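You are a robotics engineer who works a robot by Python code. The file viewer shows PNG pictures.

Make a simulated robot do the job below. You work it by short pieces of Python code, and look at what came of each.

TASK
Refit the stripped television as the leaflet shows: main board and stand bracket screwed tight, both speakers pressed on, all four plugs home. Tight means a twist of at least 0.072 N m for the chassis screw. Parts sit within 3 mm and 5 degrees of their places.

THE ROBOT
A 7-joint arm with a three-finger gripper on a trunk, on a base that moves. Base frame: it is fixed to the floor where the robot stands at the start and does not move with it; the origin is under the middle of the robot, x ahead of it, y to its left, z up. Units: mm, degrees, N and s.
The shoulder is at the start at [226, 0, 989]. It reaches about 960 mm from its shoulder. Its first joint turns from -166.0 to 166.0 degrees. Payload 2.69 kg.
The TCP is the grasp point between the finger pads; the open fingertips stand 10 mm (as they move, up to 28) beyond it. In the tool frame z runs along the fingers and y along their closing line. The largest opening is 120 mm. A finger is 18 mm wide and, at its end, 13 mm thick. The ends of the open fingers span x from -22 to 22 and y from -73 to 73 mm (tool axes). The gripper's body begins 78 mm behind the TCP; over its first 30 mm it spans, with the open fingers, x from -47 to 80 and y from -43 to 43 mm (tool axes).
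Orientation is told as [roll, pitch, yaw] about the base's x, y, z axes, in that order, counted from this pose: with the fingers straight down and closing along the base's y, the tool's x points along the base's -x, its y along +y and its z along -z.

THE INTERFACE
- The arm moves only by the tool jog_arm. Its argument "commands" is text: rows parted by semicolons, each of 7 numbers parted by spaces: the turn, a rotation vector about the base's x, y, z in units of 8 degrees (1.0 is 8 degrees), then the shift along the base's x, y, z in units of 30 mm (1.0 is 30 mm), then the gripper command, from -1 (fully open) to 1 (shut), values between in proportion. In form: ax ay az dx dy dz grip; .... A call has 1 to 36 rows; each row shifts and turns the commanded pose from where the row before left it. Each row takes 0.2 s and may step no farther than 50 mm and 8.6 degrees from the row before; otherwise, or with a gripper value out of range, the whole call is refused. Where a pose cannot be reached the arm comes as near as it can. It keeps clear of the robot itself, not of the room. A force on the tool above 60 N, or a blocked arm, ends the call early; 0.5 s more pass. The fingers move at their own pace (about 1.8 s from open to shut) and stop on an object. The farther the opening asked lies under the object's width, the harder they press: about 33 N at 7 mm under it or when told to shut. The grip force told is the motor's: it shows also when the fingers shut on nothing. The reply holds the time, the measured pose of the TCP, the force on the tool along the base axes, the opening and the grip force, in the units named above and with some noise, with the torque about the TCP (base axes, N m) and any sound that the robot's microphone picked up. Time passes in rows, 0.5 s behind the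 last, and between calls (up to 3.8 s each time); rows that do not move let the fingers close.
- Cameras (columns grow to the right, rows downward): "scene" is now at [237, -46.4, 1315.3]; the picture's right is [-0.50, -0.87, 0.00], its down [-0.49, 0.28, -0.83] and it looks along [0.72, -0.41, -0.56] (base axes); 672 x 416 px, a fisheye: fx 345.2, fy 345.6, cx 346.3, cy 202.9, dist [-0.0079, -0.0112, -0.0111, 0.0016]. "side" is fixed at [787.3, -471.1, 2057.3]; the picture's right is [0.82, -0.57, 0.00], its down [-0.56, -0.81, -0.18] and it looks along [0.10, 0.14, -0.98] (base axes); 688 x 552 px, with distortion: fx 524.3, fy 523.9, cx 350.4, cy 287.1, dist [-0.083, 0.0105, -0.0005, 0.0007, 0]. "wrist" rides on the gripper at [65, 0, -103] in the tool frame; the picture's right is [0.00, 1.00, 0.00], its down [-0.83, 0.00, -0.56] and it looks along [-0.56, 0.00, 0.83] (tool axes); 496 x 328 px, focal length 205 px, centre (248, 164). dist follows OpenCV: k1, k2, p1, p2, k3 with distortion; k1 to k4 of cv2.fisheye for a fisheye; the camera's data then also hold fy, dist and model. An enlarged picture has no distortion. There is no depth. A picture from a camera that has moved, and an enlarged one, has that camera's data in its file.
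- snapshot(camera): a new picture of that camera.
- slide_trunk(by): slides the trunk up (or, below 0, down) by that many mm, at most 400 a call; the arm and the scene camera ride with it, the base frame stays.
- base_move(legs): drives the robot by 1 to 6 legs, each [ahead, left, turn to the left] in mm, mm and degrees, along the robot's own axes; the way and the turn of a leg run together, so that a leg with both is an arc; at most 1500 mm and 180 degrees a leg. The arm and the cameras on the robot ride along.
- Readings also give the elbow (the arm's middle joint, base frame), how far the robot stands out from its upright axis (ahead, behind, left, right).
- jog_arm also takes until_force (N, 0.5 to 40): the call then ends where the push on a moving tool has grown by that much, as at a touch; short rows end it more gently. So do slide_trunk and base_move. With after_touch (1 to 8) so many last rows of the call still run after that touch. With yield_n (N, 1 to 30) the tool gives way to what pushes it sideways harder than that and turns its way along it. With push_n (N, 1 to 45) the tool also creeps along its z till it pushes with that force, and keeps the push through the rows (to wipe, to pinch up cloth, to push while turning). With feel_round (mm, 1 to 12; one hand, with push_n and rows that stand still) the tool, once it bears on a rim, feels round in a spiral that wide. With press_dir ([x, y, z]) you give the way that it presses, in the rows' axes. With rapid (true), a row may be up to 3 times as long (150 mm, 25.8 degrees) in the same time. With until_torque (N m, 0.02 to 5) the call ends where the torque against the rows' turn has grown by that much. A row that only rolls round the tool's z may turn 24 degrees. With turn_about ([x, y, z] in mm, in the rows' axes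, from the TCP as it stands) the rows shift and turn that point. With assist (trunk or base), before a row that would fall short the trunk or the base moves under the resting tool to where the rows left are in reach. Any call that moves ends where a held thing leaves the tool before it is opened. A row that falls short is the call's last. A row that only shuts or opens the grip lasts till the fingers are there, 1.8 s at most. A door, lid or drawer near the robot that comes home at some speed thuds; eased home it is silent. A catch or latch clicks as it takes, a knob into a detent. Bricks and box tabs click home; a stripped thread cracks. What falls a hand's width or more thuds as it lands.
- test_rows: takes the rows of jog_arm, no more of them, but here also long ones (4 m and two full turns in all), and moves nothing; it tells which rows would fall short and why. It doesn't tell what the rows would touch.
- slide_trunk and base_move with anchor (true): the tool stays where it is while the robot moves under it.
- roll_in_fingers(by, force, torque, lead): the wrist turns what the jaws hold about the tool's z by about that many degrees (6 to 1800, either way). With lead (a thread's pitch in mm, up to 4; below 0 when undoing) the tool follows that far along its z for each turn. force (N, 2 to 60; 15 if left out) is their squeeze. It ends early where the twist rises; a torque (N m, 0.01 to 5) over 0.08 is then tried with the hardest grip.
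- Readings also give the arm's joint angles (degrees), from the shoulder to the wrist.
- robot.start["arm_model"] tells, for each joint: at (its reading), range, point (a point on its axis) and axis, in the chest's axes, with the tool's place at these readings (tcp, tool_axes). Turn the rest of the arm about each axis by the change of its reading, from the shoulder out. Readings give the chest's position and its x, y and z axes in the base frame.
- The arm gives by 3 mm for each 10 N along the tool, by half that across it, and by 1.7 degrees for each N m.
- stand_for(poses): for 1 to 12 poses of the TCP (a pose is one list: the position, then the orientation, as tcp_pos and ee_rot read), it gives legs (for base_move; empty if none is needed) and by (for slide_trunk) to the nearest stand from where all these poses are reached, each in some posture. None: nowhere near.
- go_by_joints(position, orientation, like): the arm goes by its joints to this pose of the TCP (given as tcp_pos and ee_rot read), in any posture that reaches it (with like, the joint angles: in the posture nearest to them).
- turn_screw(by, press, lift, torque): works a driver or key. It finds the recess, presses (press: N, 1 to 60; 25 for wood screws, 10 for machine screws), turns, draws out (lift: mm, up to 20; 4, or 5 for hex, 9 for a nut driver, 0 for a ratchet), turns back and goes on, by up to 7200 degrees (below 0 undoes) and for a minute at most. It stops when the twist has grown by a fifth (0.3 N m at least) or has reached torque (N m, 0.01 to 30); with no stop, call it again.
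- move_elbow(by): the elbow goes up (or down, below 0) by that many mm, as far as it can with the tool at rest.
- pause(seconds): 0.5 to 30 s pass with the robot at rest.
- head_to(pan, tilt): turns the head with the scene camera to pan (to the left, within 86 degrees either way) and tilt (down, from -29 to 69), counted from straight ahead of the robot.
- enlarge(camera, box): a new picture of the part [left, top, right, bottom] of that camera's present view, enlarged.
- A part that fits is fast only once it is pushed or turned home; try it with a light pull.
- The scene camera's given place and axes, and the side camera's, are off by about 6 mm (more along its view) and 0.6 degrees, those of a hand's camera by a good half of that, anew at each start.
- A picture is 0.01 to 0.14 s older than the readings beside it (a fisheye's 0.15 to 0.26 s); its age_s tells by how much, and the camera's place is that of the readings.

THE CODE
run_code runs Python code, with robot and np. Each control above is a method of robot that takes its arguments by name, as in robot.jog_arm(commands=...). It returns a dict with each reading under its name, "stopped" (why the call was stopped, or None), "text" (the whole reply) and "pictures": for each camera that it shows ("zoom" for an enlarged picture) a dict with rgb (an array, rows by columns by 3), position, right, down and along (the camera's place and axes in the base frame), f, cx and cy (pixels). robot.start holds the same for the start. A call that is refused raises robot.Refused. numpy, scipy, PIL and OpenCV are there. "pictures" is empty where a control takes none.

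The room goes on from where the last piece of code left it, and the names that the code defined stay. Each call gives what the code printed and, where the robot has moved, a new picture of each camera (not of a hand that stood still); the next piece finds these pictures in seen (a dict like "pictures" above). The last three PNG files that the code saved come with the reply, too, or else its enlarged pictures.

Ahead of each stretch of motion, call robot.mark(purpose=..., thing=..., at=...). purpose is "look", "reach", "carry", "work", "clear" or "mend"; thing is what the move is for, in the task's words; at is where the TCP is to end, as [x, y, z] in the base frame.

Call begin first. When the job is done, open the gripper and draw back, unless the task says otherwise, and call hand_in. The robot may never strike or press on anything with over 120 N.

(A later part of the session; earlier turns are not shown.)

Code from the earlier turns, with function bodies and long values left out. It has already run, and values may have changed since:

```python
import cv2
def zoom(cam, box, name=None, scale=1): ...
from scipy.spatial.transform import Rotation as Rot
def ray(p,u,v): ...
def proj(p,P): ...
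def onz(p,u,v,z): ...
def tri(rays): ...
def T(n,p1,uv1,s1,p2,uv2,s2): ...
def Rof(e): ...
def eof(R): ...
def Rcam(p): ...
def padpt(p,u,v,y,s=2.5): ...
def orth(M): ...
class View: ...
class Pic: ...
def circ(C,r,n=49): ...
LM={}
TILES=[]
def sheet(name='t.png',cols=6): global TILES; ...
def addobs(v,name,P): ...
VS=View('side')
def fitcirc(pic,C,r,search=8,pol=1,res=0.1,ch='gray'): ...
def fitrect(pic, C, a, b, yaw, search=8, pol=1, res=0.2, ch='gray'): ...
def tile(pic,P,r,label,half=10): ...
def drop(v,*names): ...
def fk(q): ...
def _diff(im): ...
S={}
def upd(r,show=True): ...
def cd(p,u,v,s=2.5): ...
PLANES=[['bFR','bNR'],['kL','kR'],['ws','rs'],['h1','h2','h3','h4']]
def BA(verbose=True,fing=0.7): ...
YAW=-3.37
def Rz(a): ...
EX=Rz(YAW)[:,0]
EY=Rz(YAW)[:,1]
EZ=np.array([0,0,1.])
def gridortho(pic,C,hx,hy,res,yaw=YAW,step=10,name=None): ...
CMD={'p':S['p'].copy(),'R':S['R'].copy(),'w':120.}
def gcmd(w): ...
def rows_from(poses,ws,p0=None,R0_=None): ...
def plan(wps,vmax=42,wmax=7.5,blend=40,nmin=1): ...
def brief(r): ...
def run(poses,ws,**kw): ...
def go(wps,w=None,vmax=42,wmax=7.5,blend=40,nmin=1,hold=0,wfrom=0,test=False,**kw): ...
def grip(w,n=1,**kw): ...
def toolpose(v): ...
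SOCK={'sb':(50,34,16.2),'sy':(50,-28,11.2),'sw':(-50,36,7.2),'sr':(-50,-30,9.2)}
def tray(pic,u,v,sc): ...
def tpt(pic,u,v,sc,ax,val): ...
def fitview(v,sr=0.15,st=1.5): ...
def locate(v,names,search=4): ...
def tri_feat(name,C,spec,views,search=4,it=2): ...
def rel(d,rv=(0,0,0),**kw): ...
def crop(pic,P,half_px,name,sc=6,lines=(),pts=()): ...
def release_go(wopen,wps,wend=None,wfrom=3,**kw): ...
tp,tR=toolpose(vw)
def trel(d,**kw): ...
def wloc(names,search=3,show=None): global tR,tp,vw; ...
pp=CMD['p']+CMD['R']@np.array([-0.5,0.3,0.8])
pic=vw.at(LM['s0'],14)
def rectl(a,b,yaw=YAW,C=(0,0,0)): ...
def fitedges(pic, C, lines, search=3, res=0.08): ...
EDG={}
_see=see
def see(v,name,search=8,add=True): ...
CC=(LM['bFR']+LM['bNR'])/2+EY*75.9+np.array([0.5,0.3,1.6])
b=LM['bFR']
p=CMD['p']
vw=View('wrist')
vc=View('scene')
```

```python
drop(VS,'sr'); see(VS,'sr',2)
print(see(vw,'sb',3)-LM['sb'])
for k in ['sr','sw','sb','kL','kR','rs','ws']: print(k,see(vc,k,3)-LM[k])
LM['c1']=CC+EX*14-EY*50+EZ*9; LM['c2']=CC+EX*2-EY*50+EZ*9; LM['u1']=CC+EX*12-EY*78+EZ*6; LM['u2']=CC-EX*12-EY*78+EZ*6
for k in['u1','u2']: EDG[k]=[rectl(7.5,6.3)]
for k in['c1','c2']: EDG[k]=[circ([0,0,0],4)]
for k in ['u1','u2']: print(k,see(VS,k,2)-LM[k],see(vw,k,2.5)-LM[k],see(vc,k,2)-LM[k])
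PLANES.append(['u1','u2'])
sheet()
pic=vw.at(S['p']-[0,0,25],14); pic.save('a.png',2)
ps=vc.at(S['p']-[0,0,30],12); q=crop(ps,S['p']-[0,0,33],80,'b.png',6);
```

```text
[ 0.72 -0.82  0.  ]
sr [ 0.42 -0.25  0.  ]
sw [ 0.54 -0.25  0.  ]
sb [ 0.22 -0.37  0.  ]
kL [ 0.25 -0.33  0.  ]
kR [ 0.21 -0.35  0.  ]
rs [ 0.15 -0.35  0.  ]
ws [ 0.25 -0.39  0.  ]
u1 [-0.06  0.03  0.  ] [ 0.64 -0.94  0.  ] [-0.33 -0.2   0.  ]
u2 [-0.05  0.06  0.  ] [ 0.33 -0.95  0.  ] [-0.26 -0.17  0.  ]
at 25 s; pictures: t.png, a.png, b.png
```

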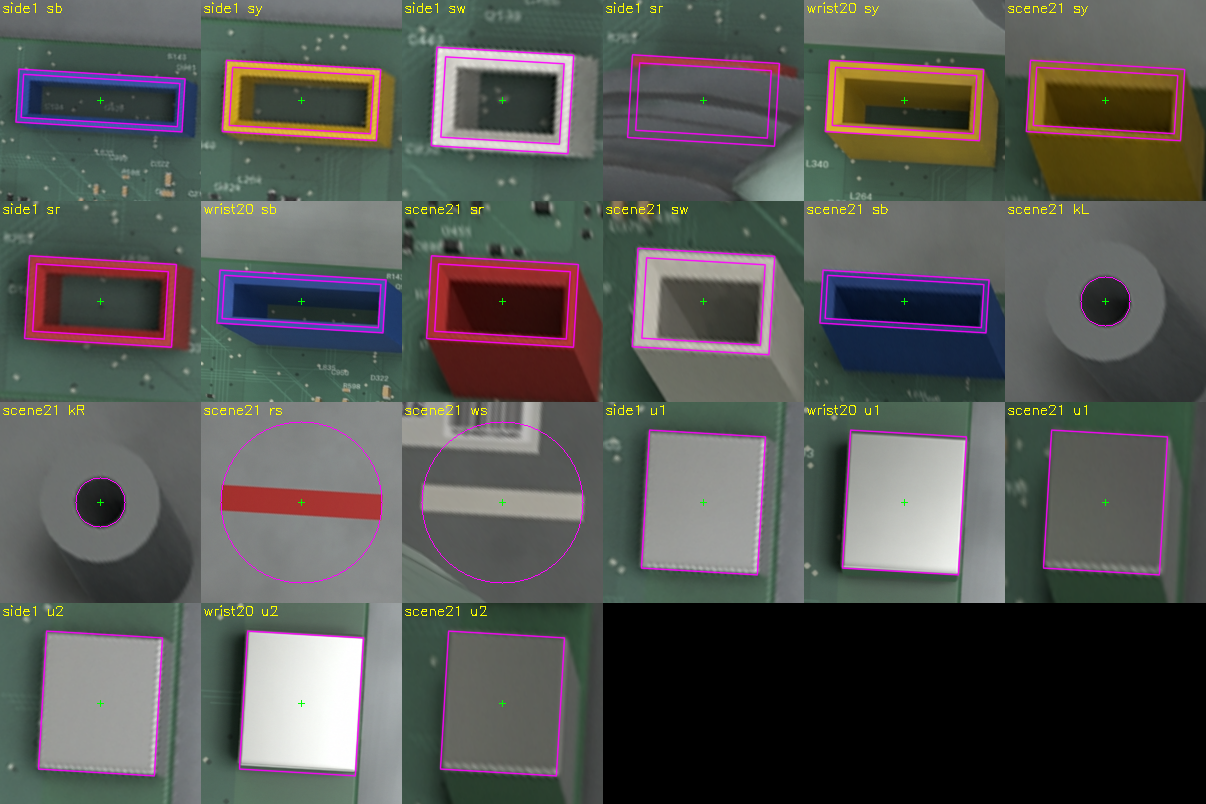

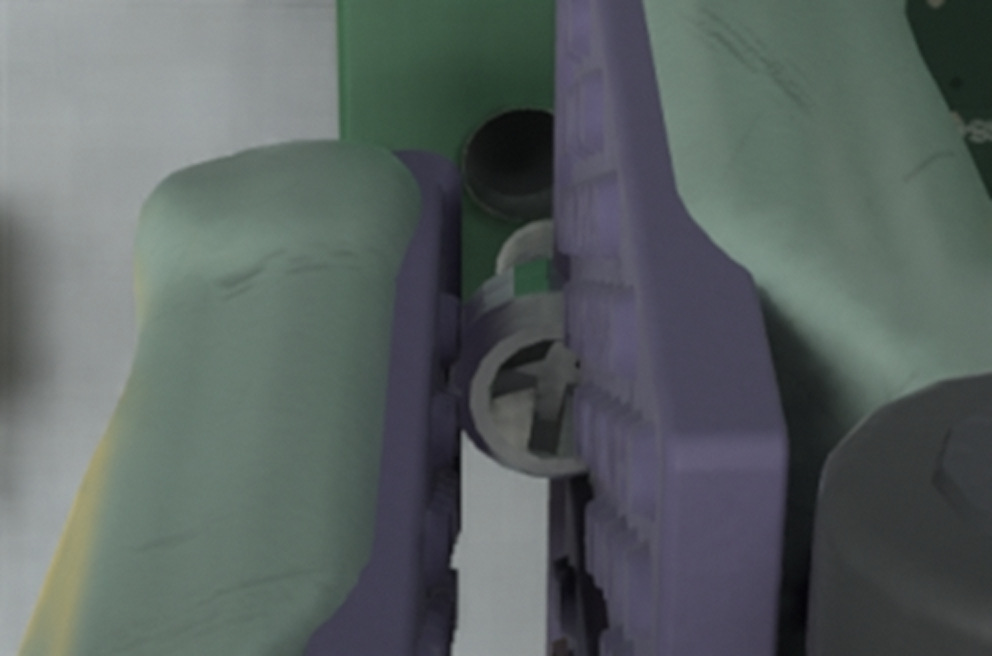

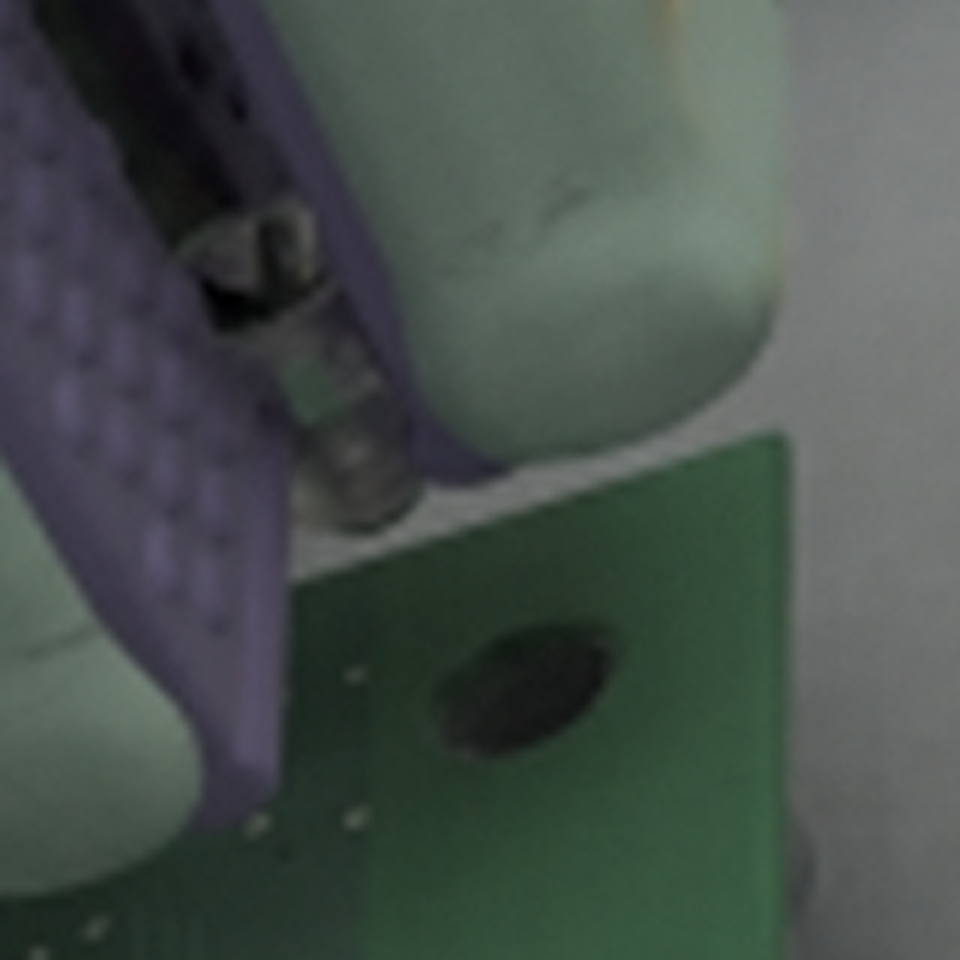

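```python
BA()
tp,tR=toolpose(vw); print(tp,eof(tR),tR.T@(LM['bFR']-tp))
top=tpt(pic,549,394,2,0,0.0); print('top',top, tpt(pic,549,394,2,2,23.0))
P,e=tri([pic.ray(546,266,2),q.ray(362,486,6)]); print('tip',P,e,tR.T@(P-tp))
def screwlines(topw,L=8):
    return [circ(topw,3.6),circ(topw-[0,0,4.5],4.5),circ(topw-[0,0,4.5+L],2.5)]
tw=tp+tR@tpt(pic,549,394,2,2,23.0)
ln=screwlines(tw)+[circ(LM['bFR'],2.45)]
pic.save('a.png',2,lines=ln); crop(ps,S['p']-[0,0,33],80,'b.png',6,lines=ln);
```

```text
cost 21.1 rms 0.044 [(4, 'h2', np.float64(0.11)), (20, 'u1', np.float64(0.11)), (5, 'bNR', np.float64(0.09)), (1, 'u1', np.float64(0.09))]
{'side': array([ 0.18, -0.31, -0.57, -3.21, -1.59, -6.69]), 'scene': array([ 0.22, -0.14, -0.47, -3.12,  8.72, -0.47]), 'wrist': array([ 0.03, -0.08,  0.2 , -1.62, -3.92, -0.61])}
scene 11 [ 0.01  0.    0.01 -0.05  0.12 -0.02]
scene 14 [ 0.    0.    0.01 -0.02  0.2  -0.08]
wrist 15 [-0.03  0.04 -0.07 -1.02 -0.52  0.41]
scene 16 [ 0.01  0.01  0.01 -0.03  0.08 -0.01]
wrist 17 [ 0.04 -0.03  0.    0.65  0.46 -0.19]
wrist 18 [ 0.05 -0.02  0.03  0.61  0.76 -0.27]
wrist 20 [ 0.05  0.01 -0.02 -0.42  0.33 -0.31]
scene 21 [-0.   -0.01  0.01 -0.31  0.16  0.12]
bFR [ 957.28 -212.45  826.01]
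bNR [ 851.54 -205.99  826.01]
h1 [ 802.23 -456.41  811.59]
h2 [ 793.01 -608.06  811.58]
h3 [ 687.21 -601.55  811.58]
h4 [ 696.44 -449.89  811.57]
kL [751.9  -82.82 824.07]
kR [ 746.9  -164.63  824.07]
rs [ 770.31 -290.18  814.41]
s0 [ 872.82 -563.87  815.93]
s1 [ 871.   -595.81  815.94]
s2 [ 869.03 -627.77  815.94]
s3 [ 867.03 -659.73  815.94]
sb [ 961.47 -102.18  836.72]
sr [ 857.86 -159.99  836.73]
sw [861.85 -94.11 836.73]
sy [ 957.71 -164.03  836.73]
u1 [ 916.82 -211.53  833.18]
u2 [ 892.73 -210.09  833.19]
ws [790.34  39.12 814.4 ]
[ 957.45 -213.23  872.65] [-0.06  0.13 -3.23] [ 0.11  0.82 46.64]
top [ 0.    1.83 22.55] [-0.25  1.84 23.  ]
tip [ 955.35 -211.29  842.49] [np.float64(0.009648275717454993), np.float64(0.009648275717544293)] [ 2.14  1.85 30.17]
at 25 s; pictures: a.png, b.png
```

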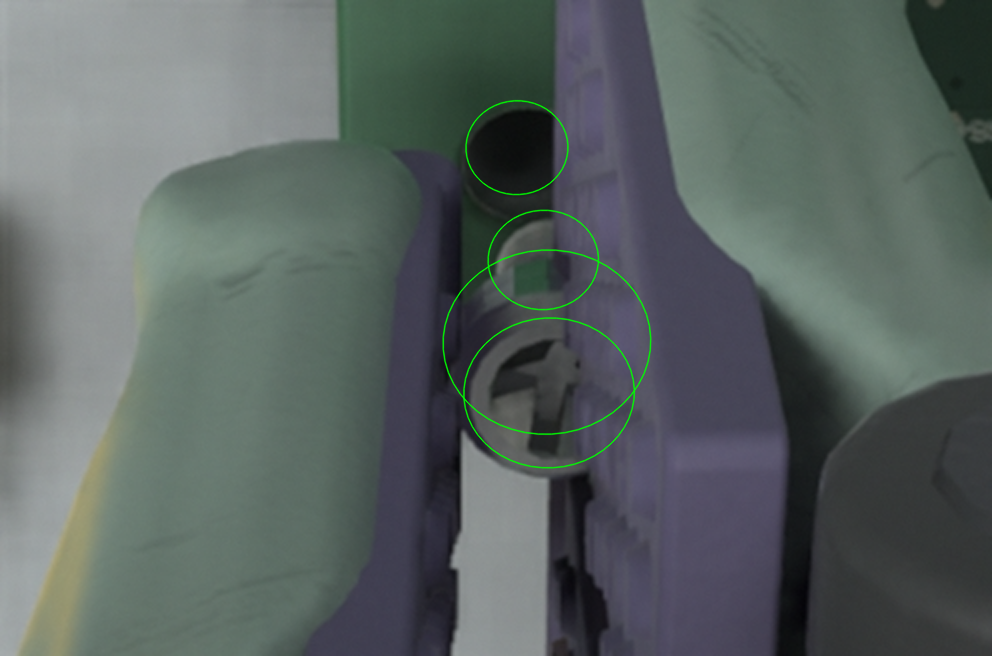

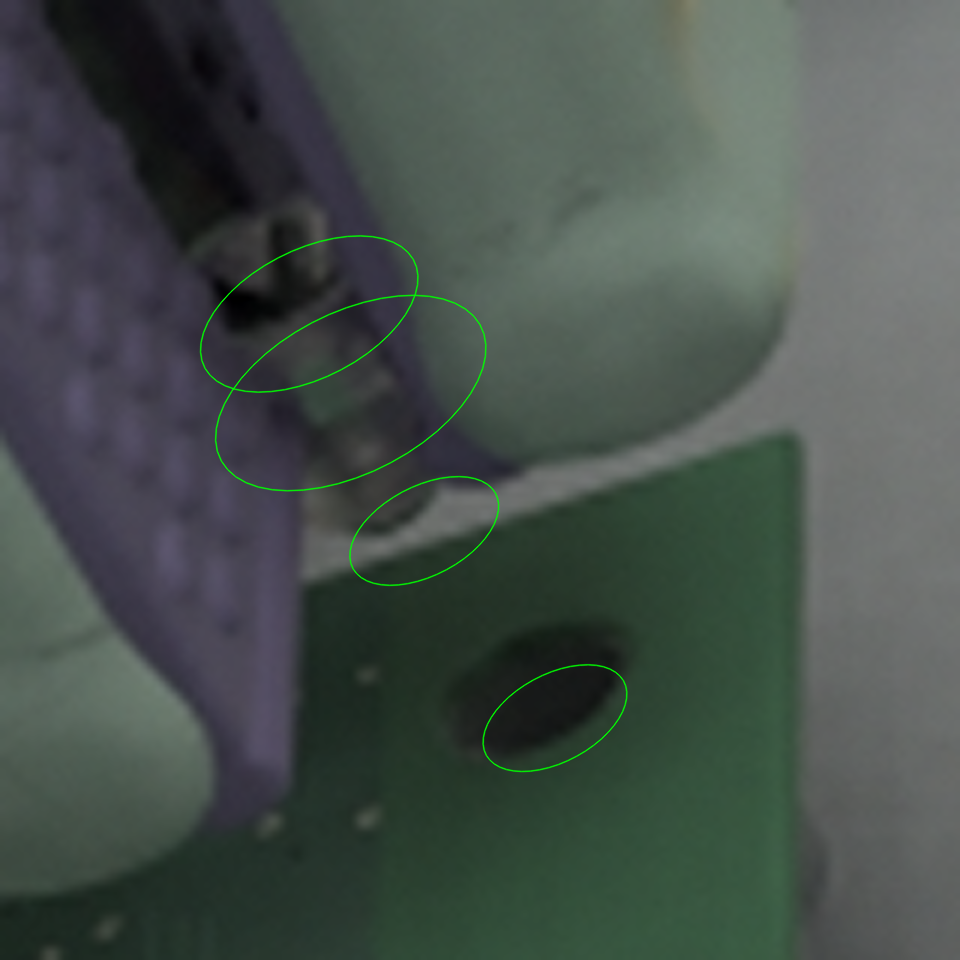

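```python
r=trel([0.4,-1.3,8],vmax=6,hold=1)
wloc(['sy','sb','u1','u2'],show='bFR'); TILES.clear()
vc=View('scene'); locate(vc,['sy','sr','u1','u2'],2); TILES.clear()
def showscrew(hole,tt=(-0.3,2.05,22.5)):
    global pic,q
    tw=tp+tR@np.array(tt); ln=screwlines(tw)+[circ(LM[hole],2.45)]
    pic=vw.at(tw-[0,0,4],14); pic.save('a.png',2,lines=ln); q=crop(vc.at(tw,12),tw-[0,0,8],80,'b.png',5,lines=ln)
showscrew('bFR')
```

```text
t=26.3 p=[ 955.5 -213.6  864.9] e=[-0.1  0.1 -3.4] F=[-0.6 -0.2  0.3] M=[ 0.02  0.03 -0.01] w=3.0 g=29.0 q=[ -60.  100.   82.   99. -101.  -96.  -37.] chest=[ 353.1 -295.4  990.1]
    joints allow a turn about the tool's z of: [210.0, -140.0]
    aim [ 956.73 -215.53  864.  ] err [-1.23  1.93  0.9 ] [-0.09  0.11 -0.03]
view wrist 22 d [ 0.01  0.02  0.03 -0.65  0.55 -0.13] {'sy': 0.03, 'sb': 0.01, 'u1': 0.05, 'u2': 0.03}
tool [ 955.45 -213.32  864.66] [-0.12  0.1  -3.23] cmd-tool [ 1.27 -2.21 -0.66]
bFR [-1.84  1.06 38.65]
view scene 23 d [ 0.   -0.    0.01 -0.55 -0.11  0.6 ] {'sy': 0.02, 'sr': 0.04, 'u1': 0.06, 'u2': 0.06}
at 26 s; pictures: scene, wrist, side, a.png, b.png
```

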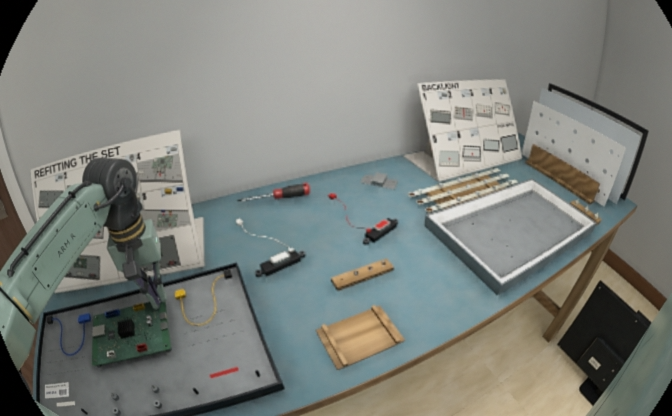

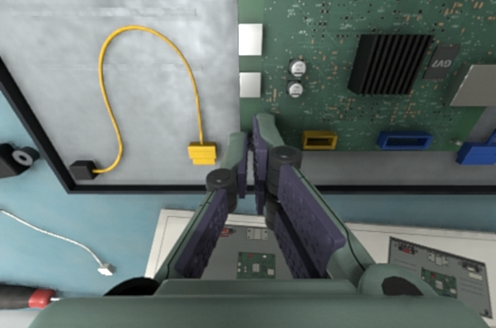

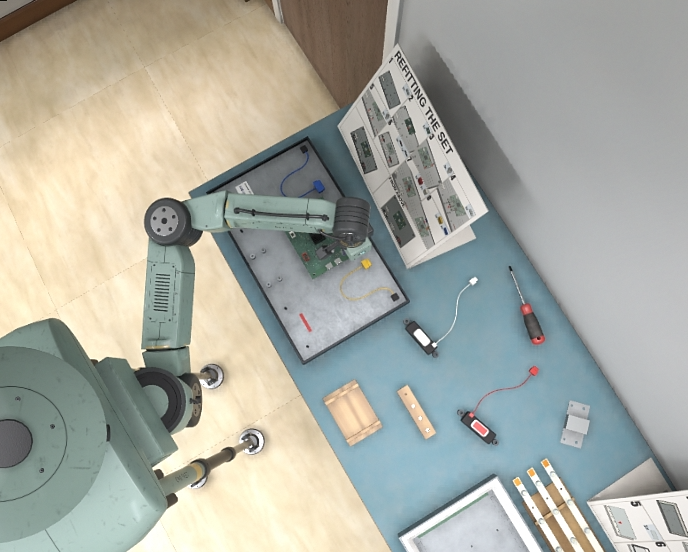

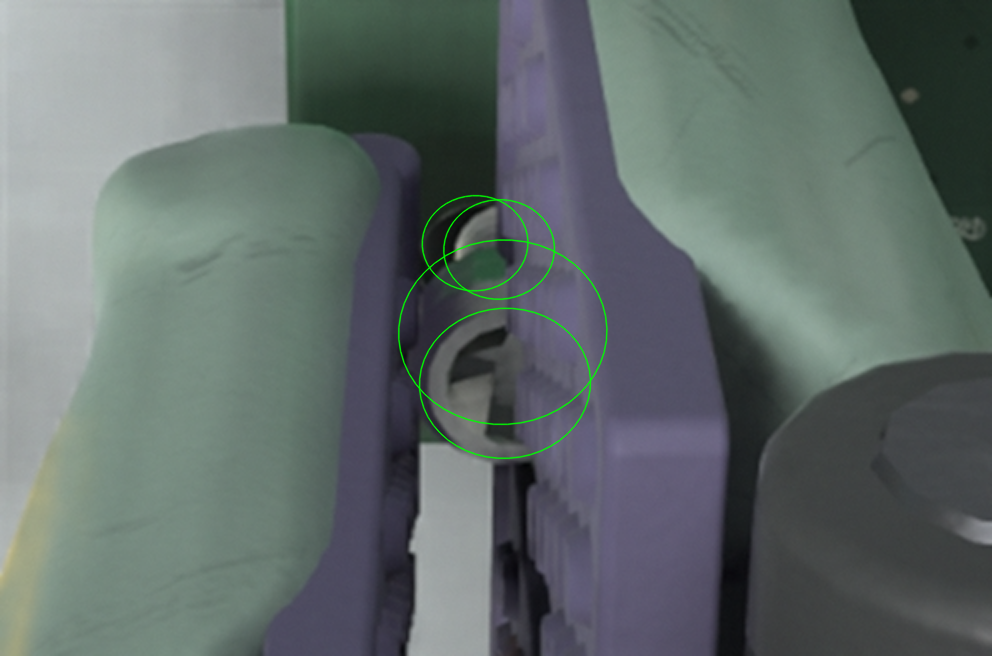

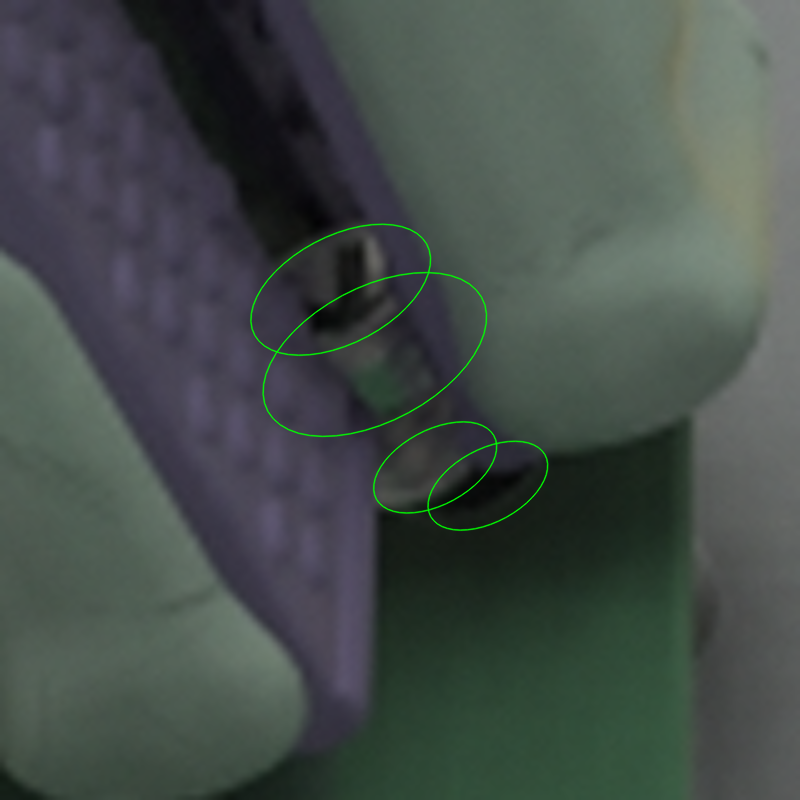

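```python
p1=CMD['p']+CMD['R']@np.array([-1.4,-1.6,0.6])
poses=[(p1,CMD['R']),(p1-[0,0,0.4],CMD['R'])]+[(p1-[0,0,0.4+1.2*i],CMD['R']) for i in range(1,6)]
r=run(poses,[4.8]*len(poses),until_force=3.5)
wloc(['sy','sb','u1','u2'],show='bFR'); TILES.clear()
vc=View('scene'); locate(vc,['sy','sr','u1','u2'],2); TILES.clear()
showscrew('bFR',(-0.3,2.5,22.5))
```

```text
t=28.5 p=[ 956.9 -214.9  857.5] e=[ 0.   0.1 -3.5] F=[-0.4 -0.2 -0.1] M=[0.03 0.04 0.02] w=2.8 g=29.4 q=[ -60.   99.   83.   99. -100.  -96.  -37.] chest=[ 353.  -295.4  990.1]
    joints allow a turn about the tool's z of: [210.0, -140.0] | stopped in row 7: the force on the tool changed by as much as was asked; the commanded pose now lies on the row's line, as far along as the tool got
    aim [ 958.03 -217.21  857.  ] err [-1.13  2.31  0.5 ] [ 0.01  0.1  -0.13]
view wrist 24 d [ 0.04 -0.02  0.08 -0.31  0.24  0.29] {'sy': 0.03, 'sb': 0.03, 'u1': 0.11, 'u2': 0.11}
tool [ 957.04 -215.1   856.89] [-0.01  0.08 -3.21] cmd-tool [-0.14  0.2   0.61]
bFR [-0.13  2.67 30.89]
view scene 25 d [ 0.01  0.01  0.01 -0.46 -0.09  0.57] {'sy': 0.03, 'sr': 0.05, 'u1': 0.05, 'u2': 0.07}
at 28 s; pictures: scene, wrist, side, a.png, b.png
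```

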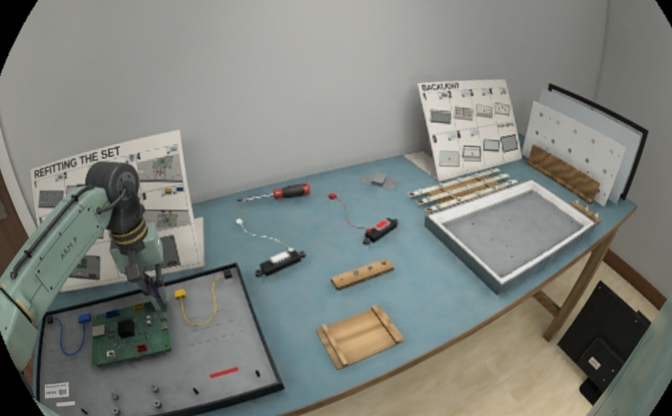

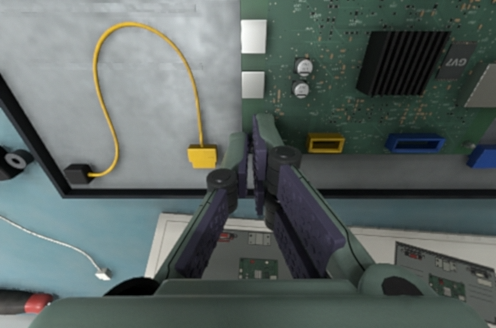

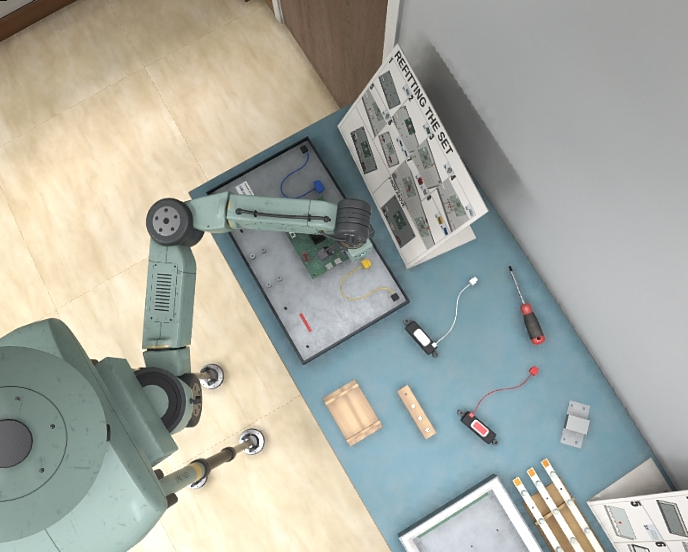

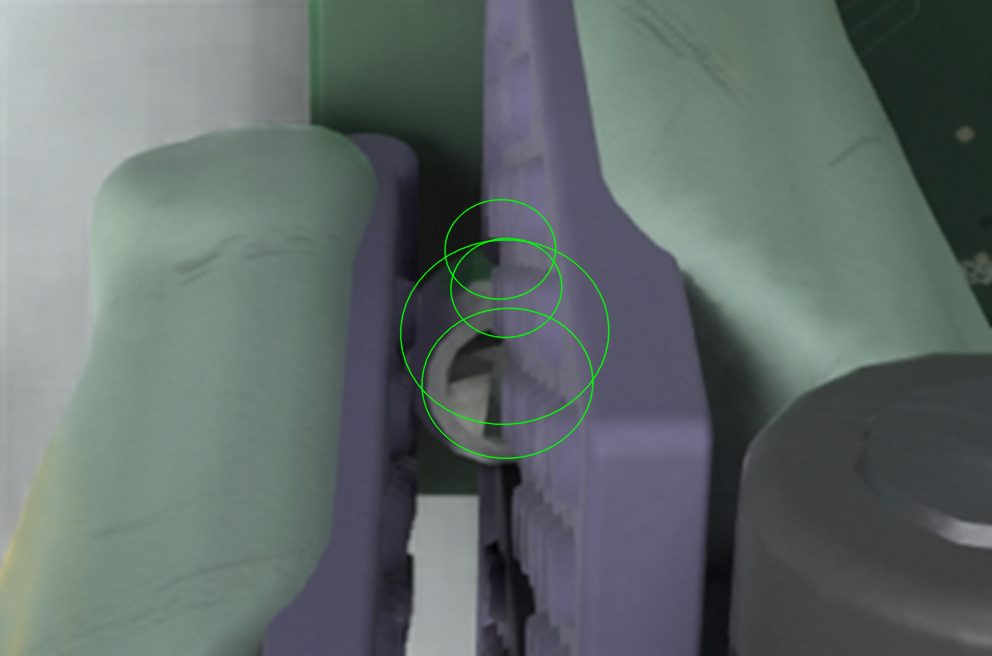

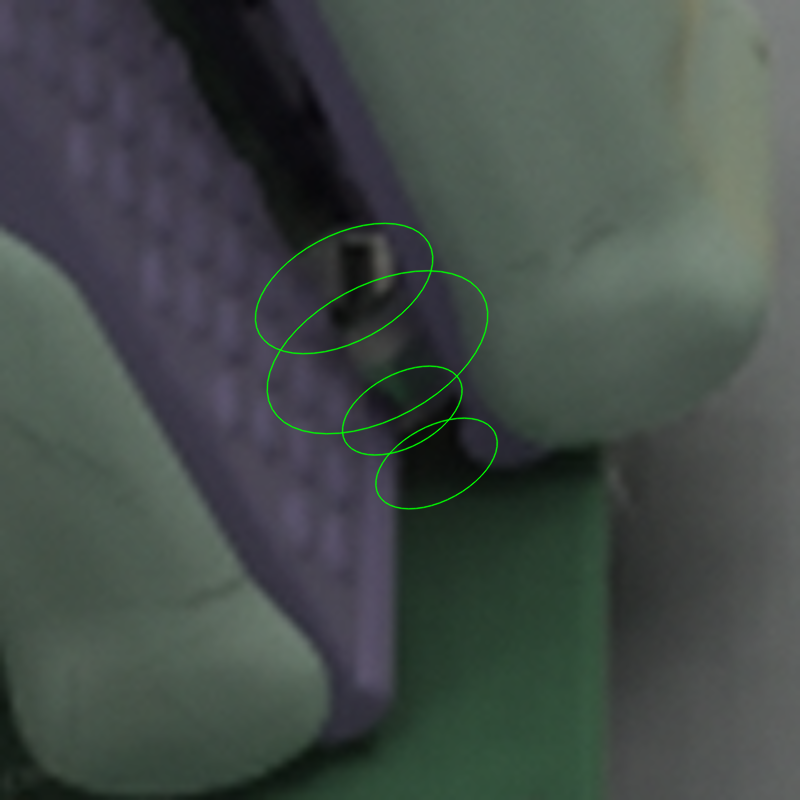

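```python
robot.mark(purpose='work',thing='chassis screw',at=[957,-213,855])
CMD['p']=np.array([958.03,-217.21,857.3]); CMD['R']=Rof([0,0,YAW])
def spin(deg,w,ecc,step=22,hold=0,**kw):
    # deg>0: clockwise from above, about the point ecc (tool frame)
    n=int(np.ceil(abs(deg)/step)); ax=CMD['R'][:,2]; rv=ax*deg/n/8; ta=CMD['R']@np.array(ecc,float)
    rows='; '.join([f'{rv[0]:.5f} {rv[1]:.5f} {rv[2]:.5f} 0 0 0 {gcmd(w):.4f}']*n+[f'0 0 0 0 0 0 {gcmd(w):.4f}']*hold)
    r=upd(robot.jog_arm(commands=rows,turn_about=[float(x) for x in ta],**kw),False); brief(r)
    Q=Rot.from_rotvec(ax*np.radians(deg)).as_matrix(); CMD['w']=w
    if r['stopped'] or 'yield_n' in kw: CMD['p']=S['p'].copy(); CMD['R']=Rof([0,0,S['ee_rot'][2]])
    else: CMD['p']=CMD['p']+ta-Q@ta; CMD['R']=Q@CMD['R']
    return r
r=spin(190,4.8,(-0.15,2.6,30),hold=2,push_n=2.5,until_torque=0.12)
```

```text
t=30.9 p=[ 957.4 -209.9  856.8] e=[ -0.2   0.2 166.2] F=[-0.7  1.8  3.1] M=[0.03 0.06 0.03] w=2.4 g=29.1 q=[ -58.   88.   73.   99.  -90. -107.  152.] chest=[ 352.8 -295.3  990.1]
    mean force: [-1.24, 1.18, 2.19] | joints allow a turn about the tool's z of: [20.0, -320.0]
at 31 s; pictures: scene, wrist, side
```

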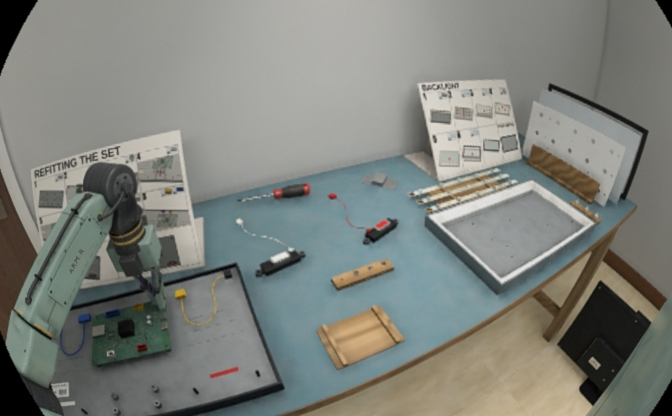

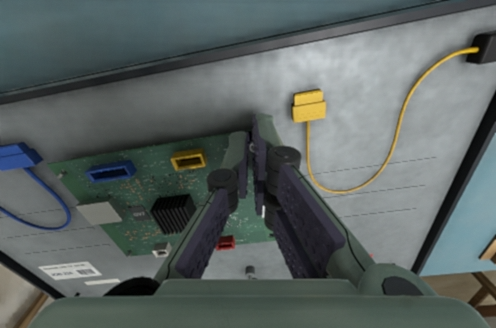

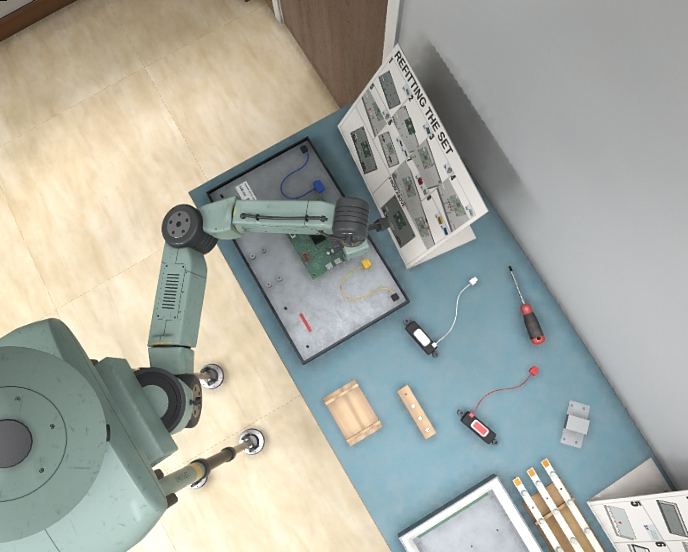

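```python
wloc(['sy','sb','sw'],show='bFR'); sheet(cols=3)
vc=View('scene'); locate(vc,['sy','sr','u1','u2'],2); TILES.clear()
showscrew('bFR',(-0.3,2.5,22.5))
```

```text
view wrist 26 d [-0.01 -0.04  0.07  0.23  0.4  -0.25] {'sy': 0.02, 'sb': 0.01, 'sw': 0.03}
tool [ 958.1  -209.71  856.5 ] [ -0.27   0.04 166.53] cmd-tool [ 0.98 -2.42  0.8 ]
bFR [-0.19  2.99 30.48]
view scene 27 d [ 0.02  0.01  0.   -0.63 -0.16  0.61] {'sy': 0.04, 'sr': 0.04, 'u1': 0.06, 'u2': 0.05}
at 31 s; pictures: t.png, a.png, b.png
```

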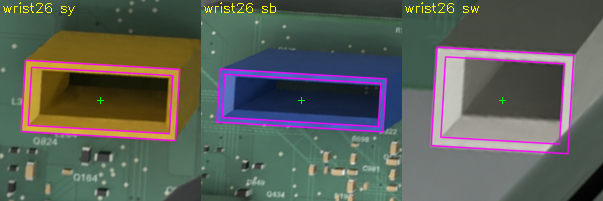

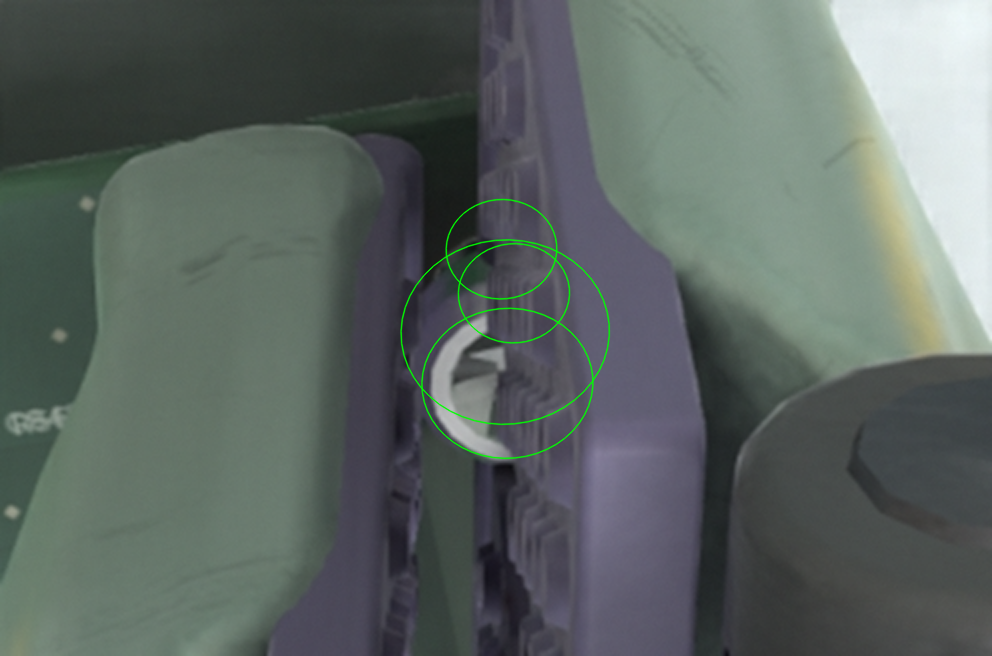

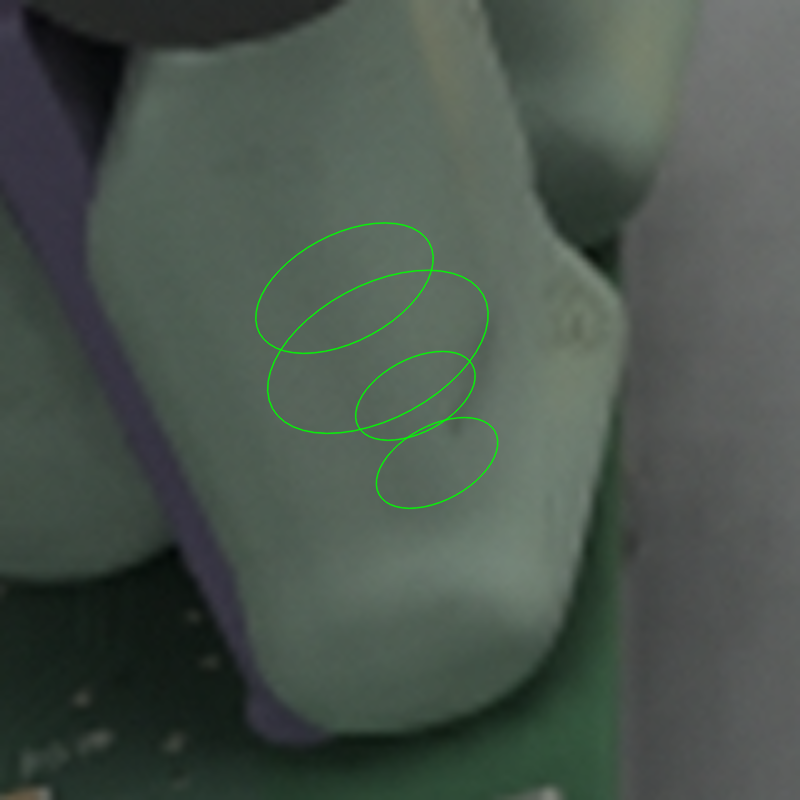

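```python
def back(deg,w,ecc,shift=(0,0,0),step=23,hold=1):
    # open, turn anticlockwise about ecc; shift (end tool frame) in the last row
    n=int(np.ceil(abs(deg)/step)); ax=CMD['R'][:,2]; rv=-ax*deg/n/8; ta=CMD['R']@np.array(ecc,float); g=gcmd(w)
    Q=Rot.from_rotvec(-ax*np.radians(deg)).as_matrix(); d=Q@CMD['R']@np.array(shift,float)
    rows=[f'0 0 0 0 0 0 {g:.4f}']+[f'{rv[0]:.5f} {rv[1]:.5f} {rv[2]:.5f} 0 0 0 {g:.4f}']*n+[f'0 0 0 {d[0]/30:.5f} {d[1]/30:.5f} {d[2]/30:.5f} {g:.4f}']
    r=upd(robot.jog_arm(commands='; '.join(rows),turn_about=[float(x) for x in ta]),False); brief(r)
    CMD['w']=w; CMD['p']=CMD['p']+ta-Q@ta+d; CMD['R']=Q@CMD['R']; return r
r=back(305,17,(-0.15,2.8,30),(0,1.0,-0.6))
wloc(['u1','u2','sy'],show='bFR'); sheet(cols=3)
top=LM['bFR']+[0,0,8]; pic=vw.at(top,16); P,_=fitcirc(pic,top,2.9,2,1); print(P-top); pic.save('a.png',2,lines=[circ(top,2.9)])
```

```text
t=34.9 p=[ 960.1 -211.8  856.4] e=[ -0.3   0.  111.6] F=[ 3.9  2.6 -0.1] M=[ 0.02 -0.1   0.  ] w=16.3 g=0.0 q=[ -60.  109.   91.   98. -108.  -86. -149.] chest=[ 353.2 -295.2  989.6]
    joints allow a turn about the tool's z of: [320.0, -30.0]
view wrist 28 d [-0.09  0.08 -0.15  1.34 -0.8   0.41] {'u1': 0.05, 'u2': 0.07, 'sy': 0.11}
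tool [ 962.38 -211.1   856.96] [ -0.25  -0.04 111.52] cmd-tool [-2.37 -3.2   0.94]
bFR [-0.6   5.38 30.93]
[ 0.36 -0.61  0.  ]
at 35 s; pictures: scene, wrist, side, t.png, a.png
```

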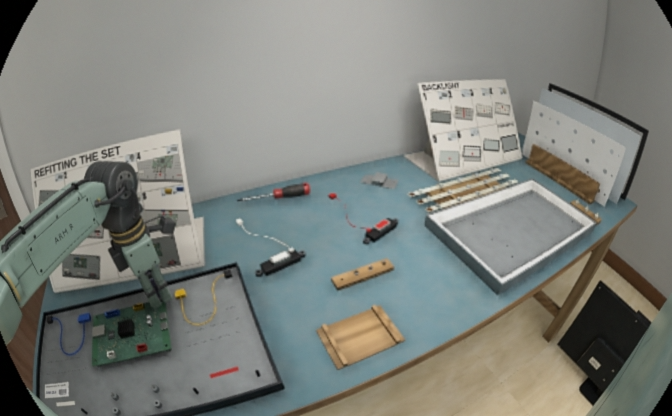

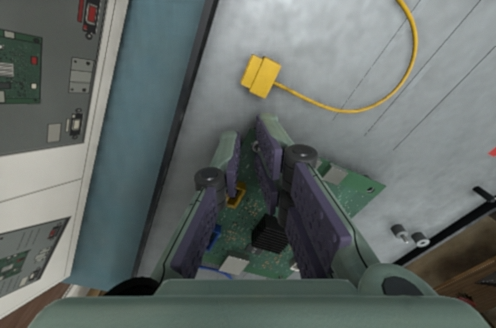

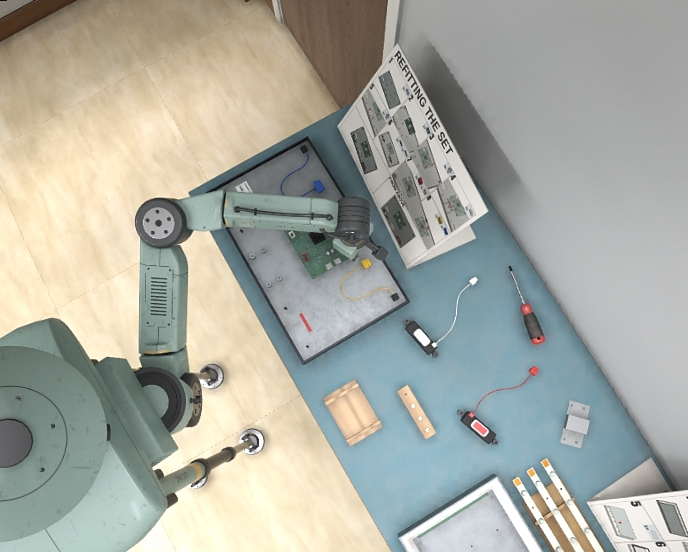

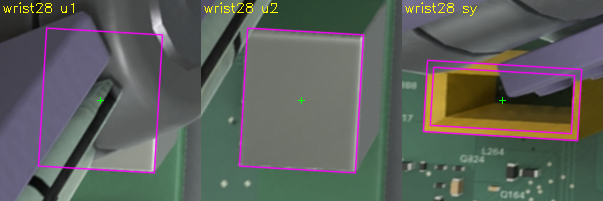

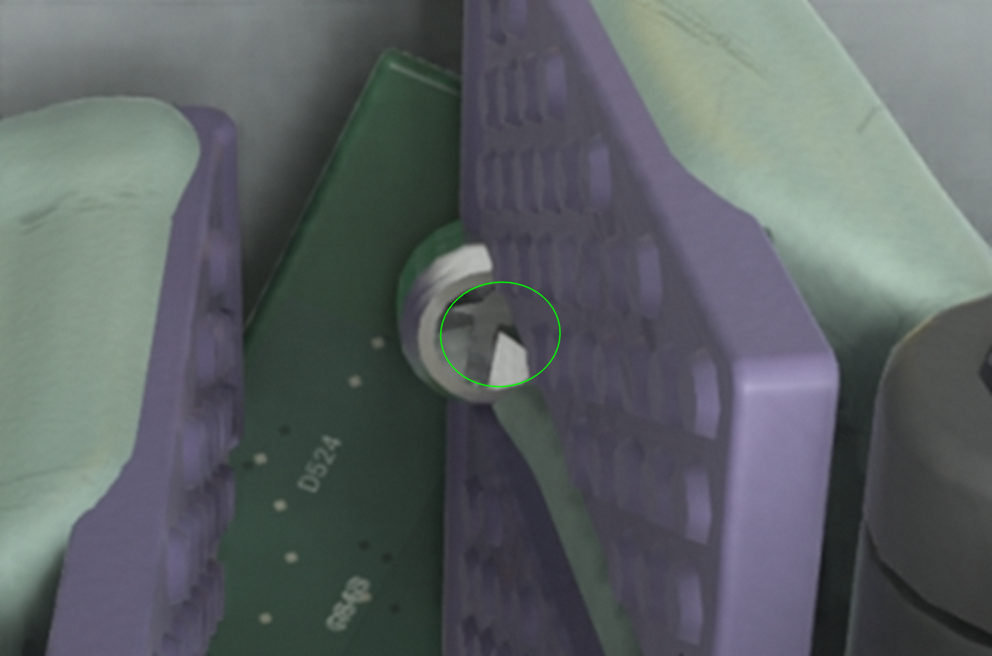

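```python
for uv,x in [((466,100),11),((447,600),-15),((236,120),9),((243,440),-9)]: print(tpt(pic,*uv,2,2,27.3))
print(tpt(pic,493,337,2,2,22.6))
robot.mark(purpose='mend',thing='chassis screw',at=[957,-208,856])
r=spin(308,7,(-0.5,4.9,30),hold=1,push_n=2.5,until_torque=0.12)
wloc(['sy','sb','sw'],show='bFR'); TILES.clear()
top=LM['bFR']+[0,0,7.7]; pic=vw.at(top,16); pic.save('a.png',2,lines=[circ(top,2.9)])
```

```text
[ 9.81  3.65 27.3 ]
[-19.15   3.15  27.3 ]
[ 8.81 -7.38 27.3 ]
[-9.14 -7.49 27.3 ]
[-0.52  4.99 22.6 ]
t=38.7 p=[ 959.1 -209.2  857.3] e=[  0.1   0.5 163.8] F=[5.5 3.3 2.2] M=[ 0.02 -0.09  0.03] w=6.5 g=0.1 q=[ -58.   87.   72.   99.  -90. -108.  155.] chest=[ 353.1 -295.3  989.6]
    joints allow a turn about the tool's z of: [10.0, -320.0]
view wrist 29 d [0.15 0.18 0.07 1.19 0.09 1.25] {'sy': 0.14, 'sb': 0.1, 'sw': 0.08}
tool [ 959.21 -207.92  857.  ] [ -0.03   0.22 163.98] cmd-tool [-2.07 -3.15  0.9 ]
bFR [-0.72  4.9  30.99]
at 39 s; pictures: scene, wrist, side, a.png
```

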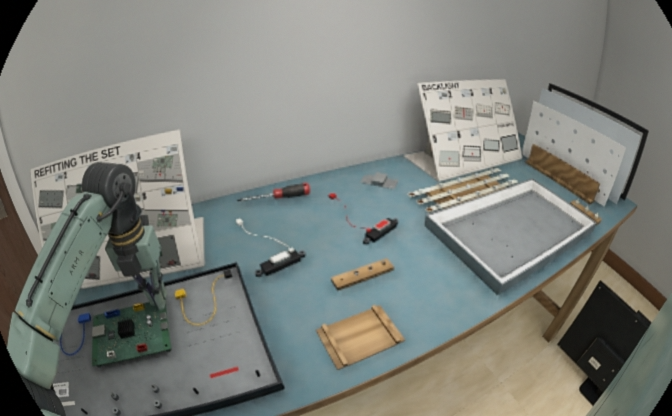

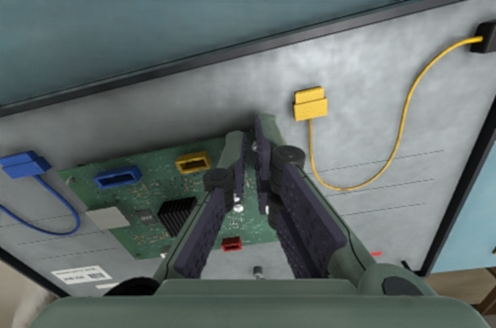

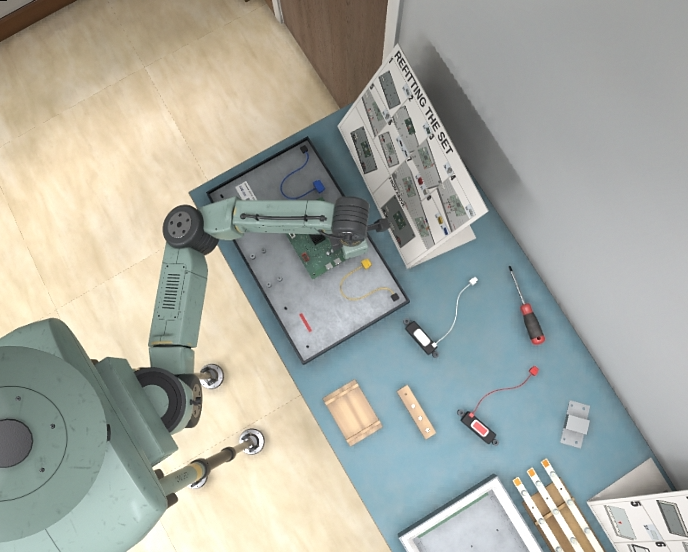

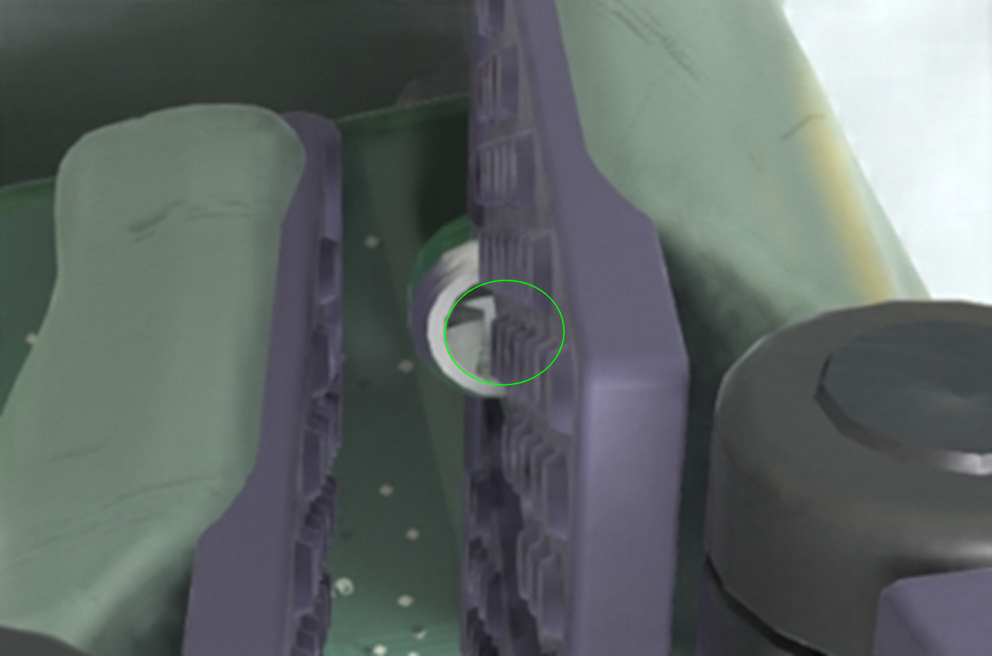

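```python
pp=CMD['p']+[0.7,0,0]
r=run([(pp,CMD['R'])]*3,[32]*3)
wloc(['sy','sb','sw'],show='bFR'); sheet(cols=3)
pic=vw.at(top,22); pic.save('a.png',2,lines=[circ(top,2.9)])
```

```text
t=40.9 p=[ 958.6 -205.5  856.3] e=[ -0.7   0.  164.2] F=[ 7.9 12.5  1.6] M=[ 0.31 -0.1   0.05] w=30.8 g=0.1 q=[ -58.   89.   74.   99.  -90. -106.  155.] chest=[ 352.6 -295.3  989.2]
    mean force: [8.64, 12.6, -0.04] | joints allow a turn about the tool's z of: [10.0, -330.0]
    aim [ 957.84 -211.07  857.9 ] err [ 0.76  5.57 -1.6 ] [ 0.67 -0.19  0.57]
view wrist 30 d [-0.35 -0.15  1.64  3.53  1.73  2.85] {'sy': 0.49, 'sb': 0.68, 'sw': 0.49}
tool [ 963.31 -204.61  857.52] [ -0.38   0.21 165.94] cmd-tool [-5.47 -6.46  0.38]
bFR [-4.06  9.27 31.44]
at 41 s; pictures: scene, wrist, side, t.png, a.png
```

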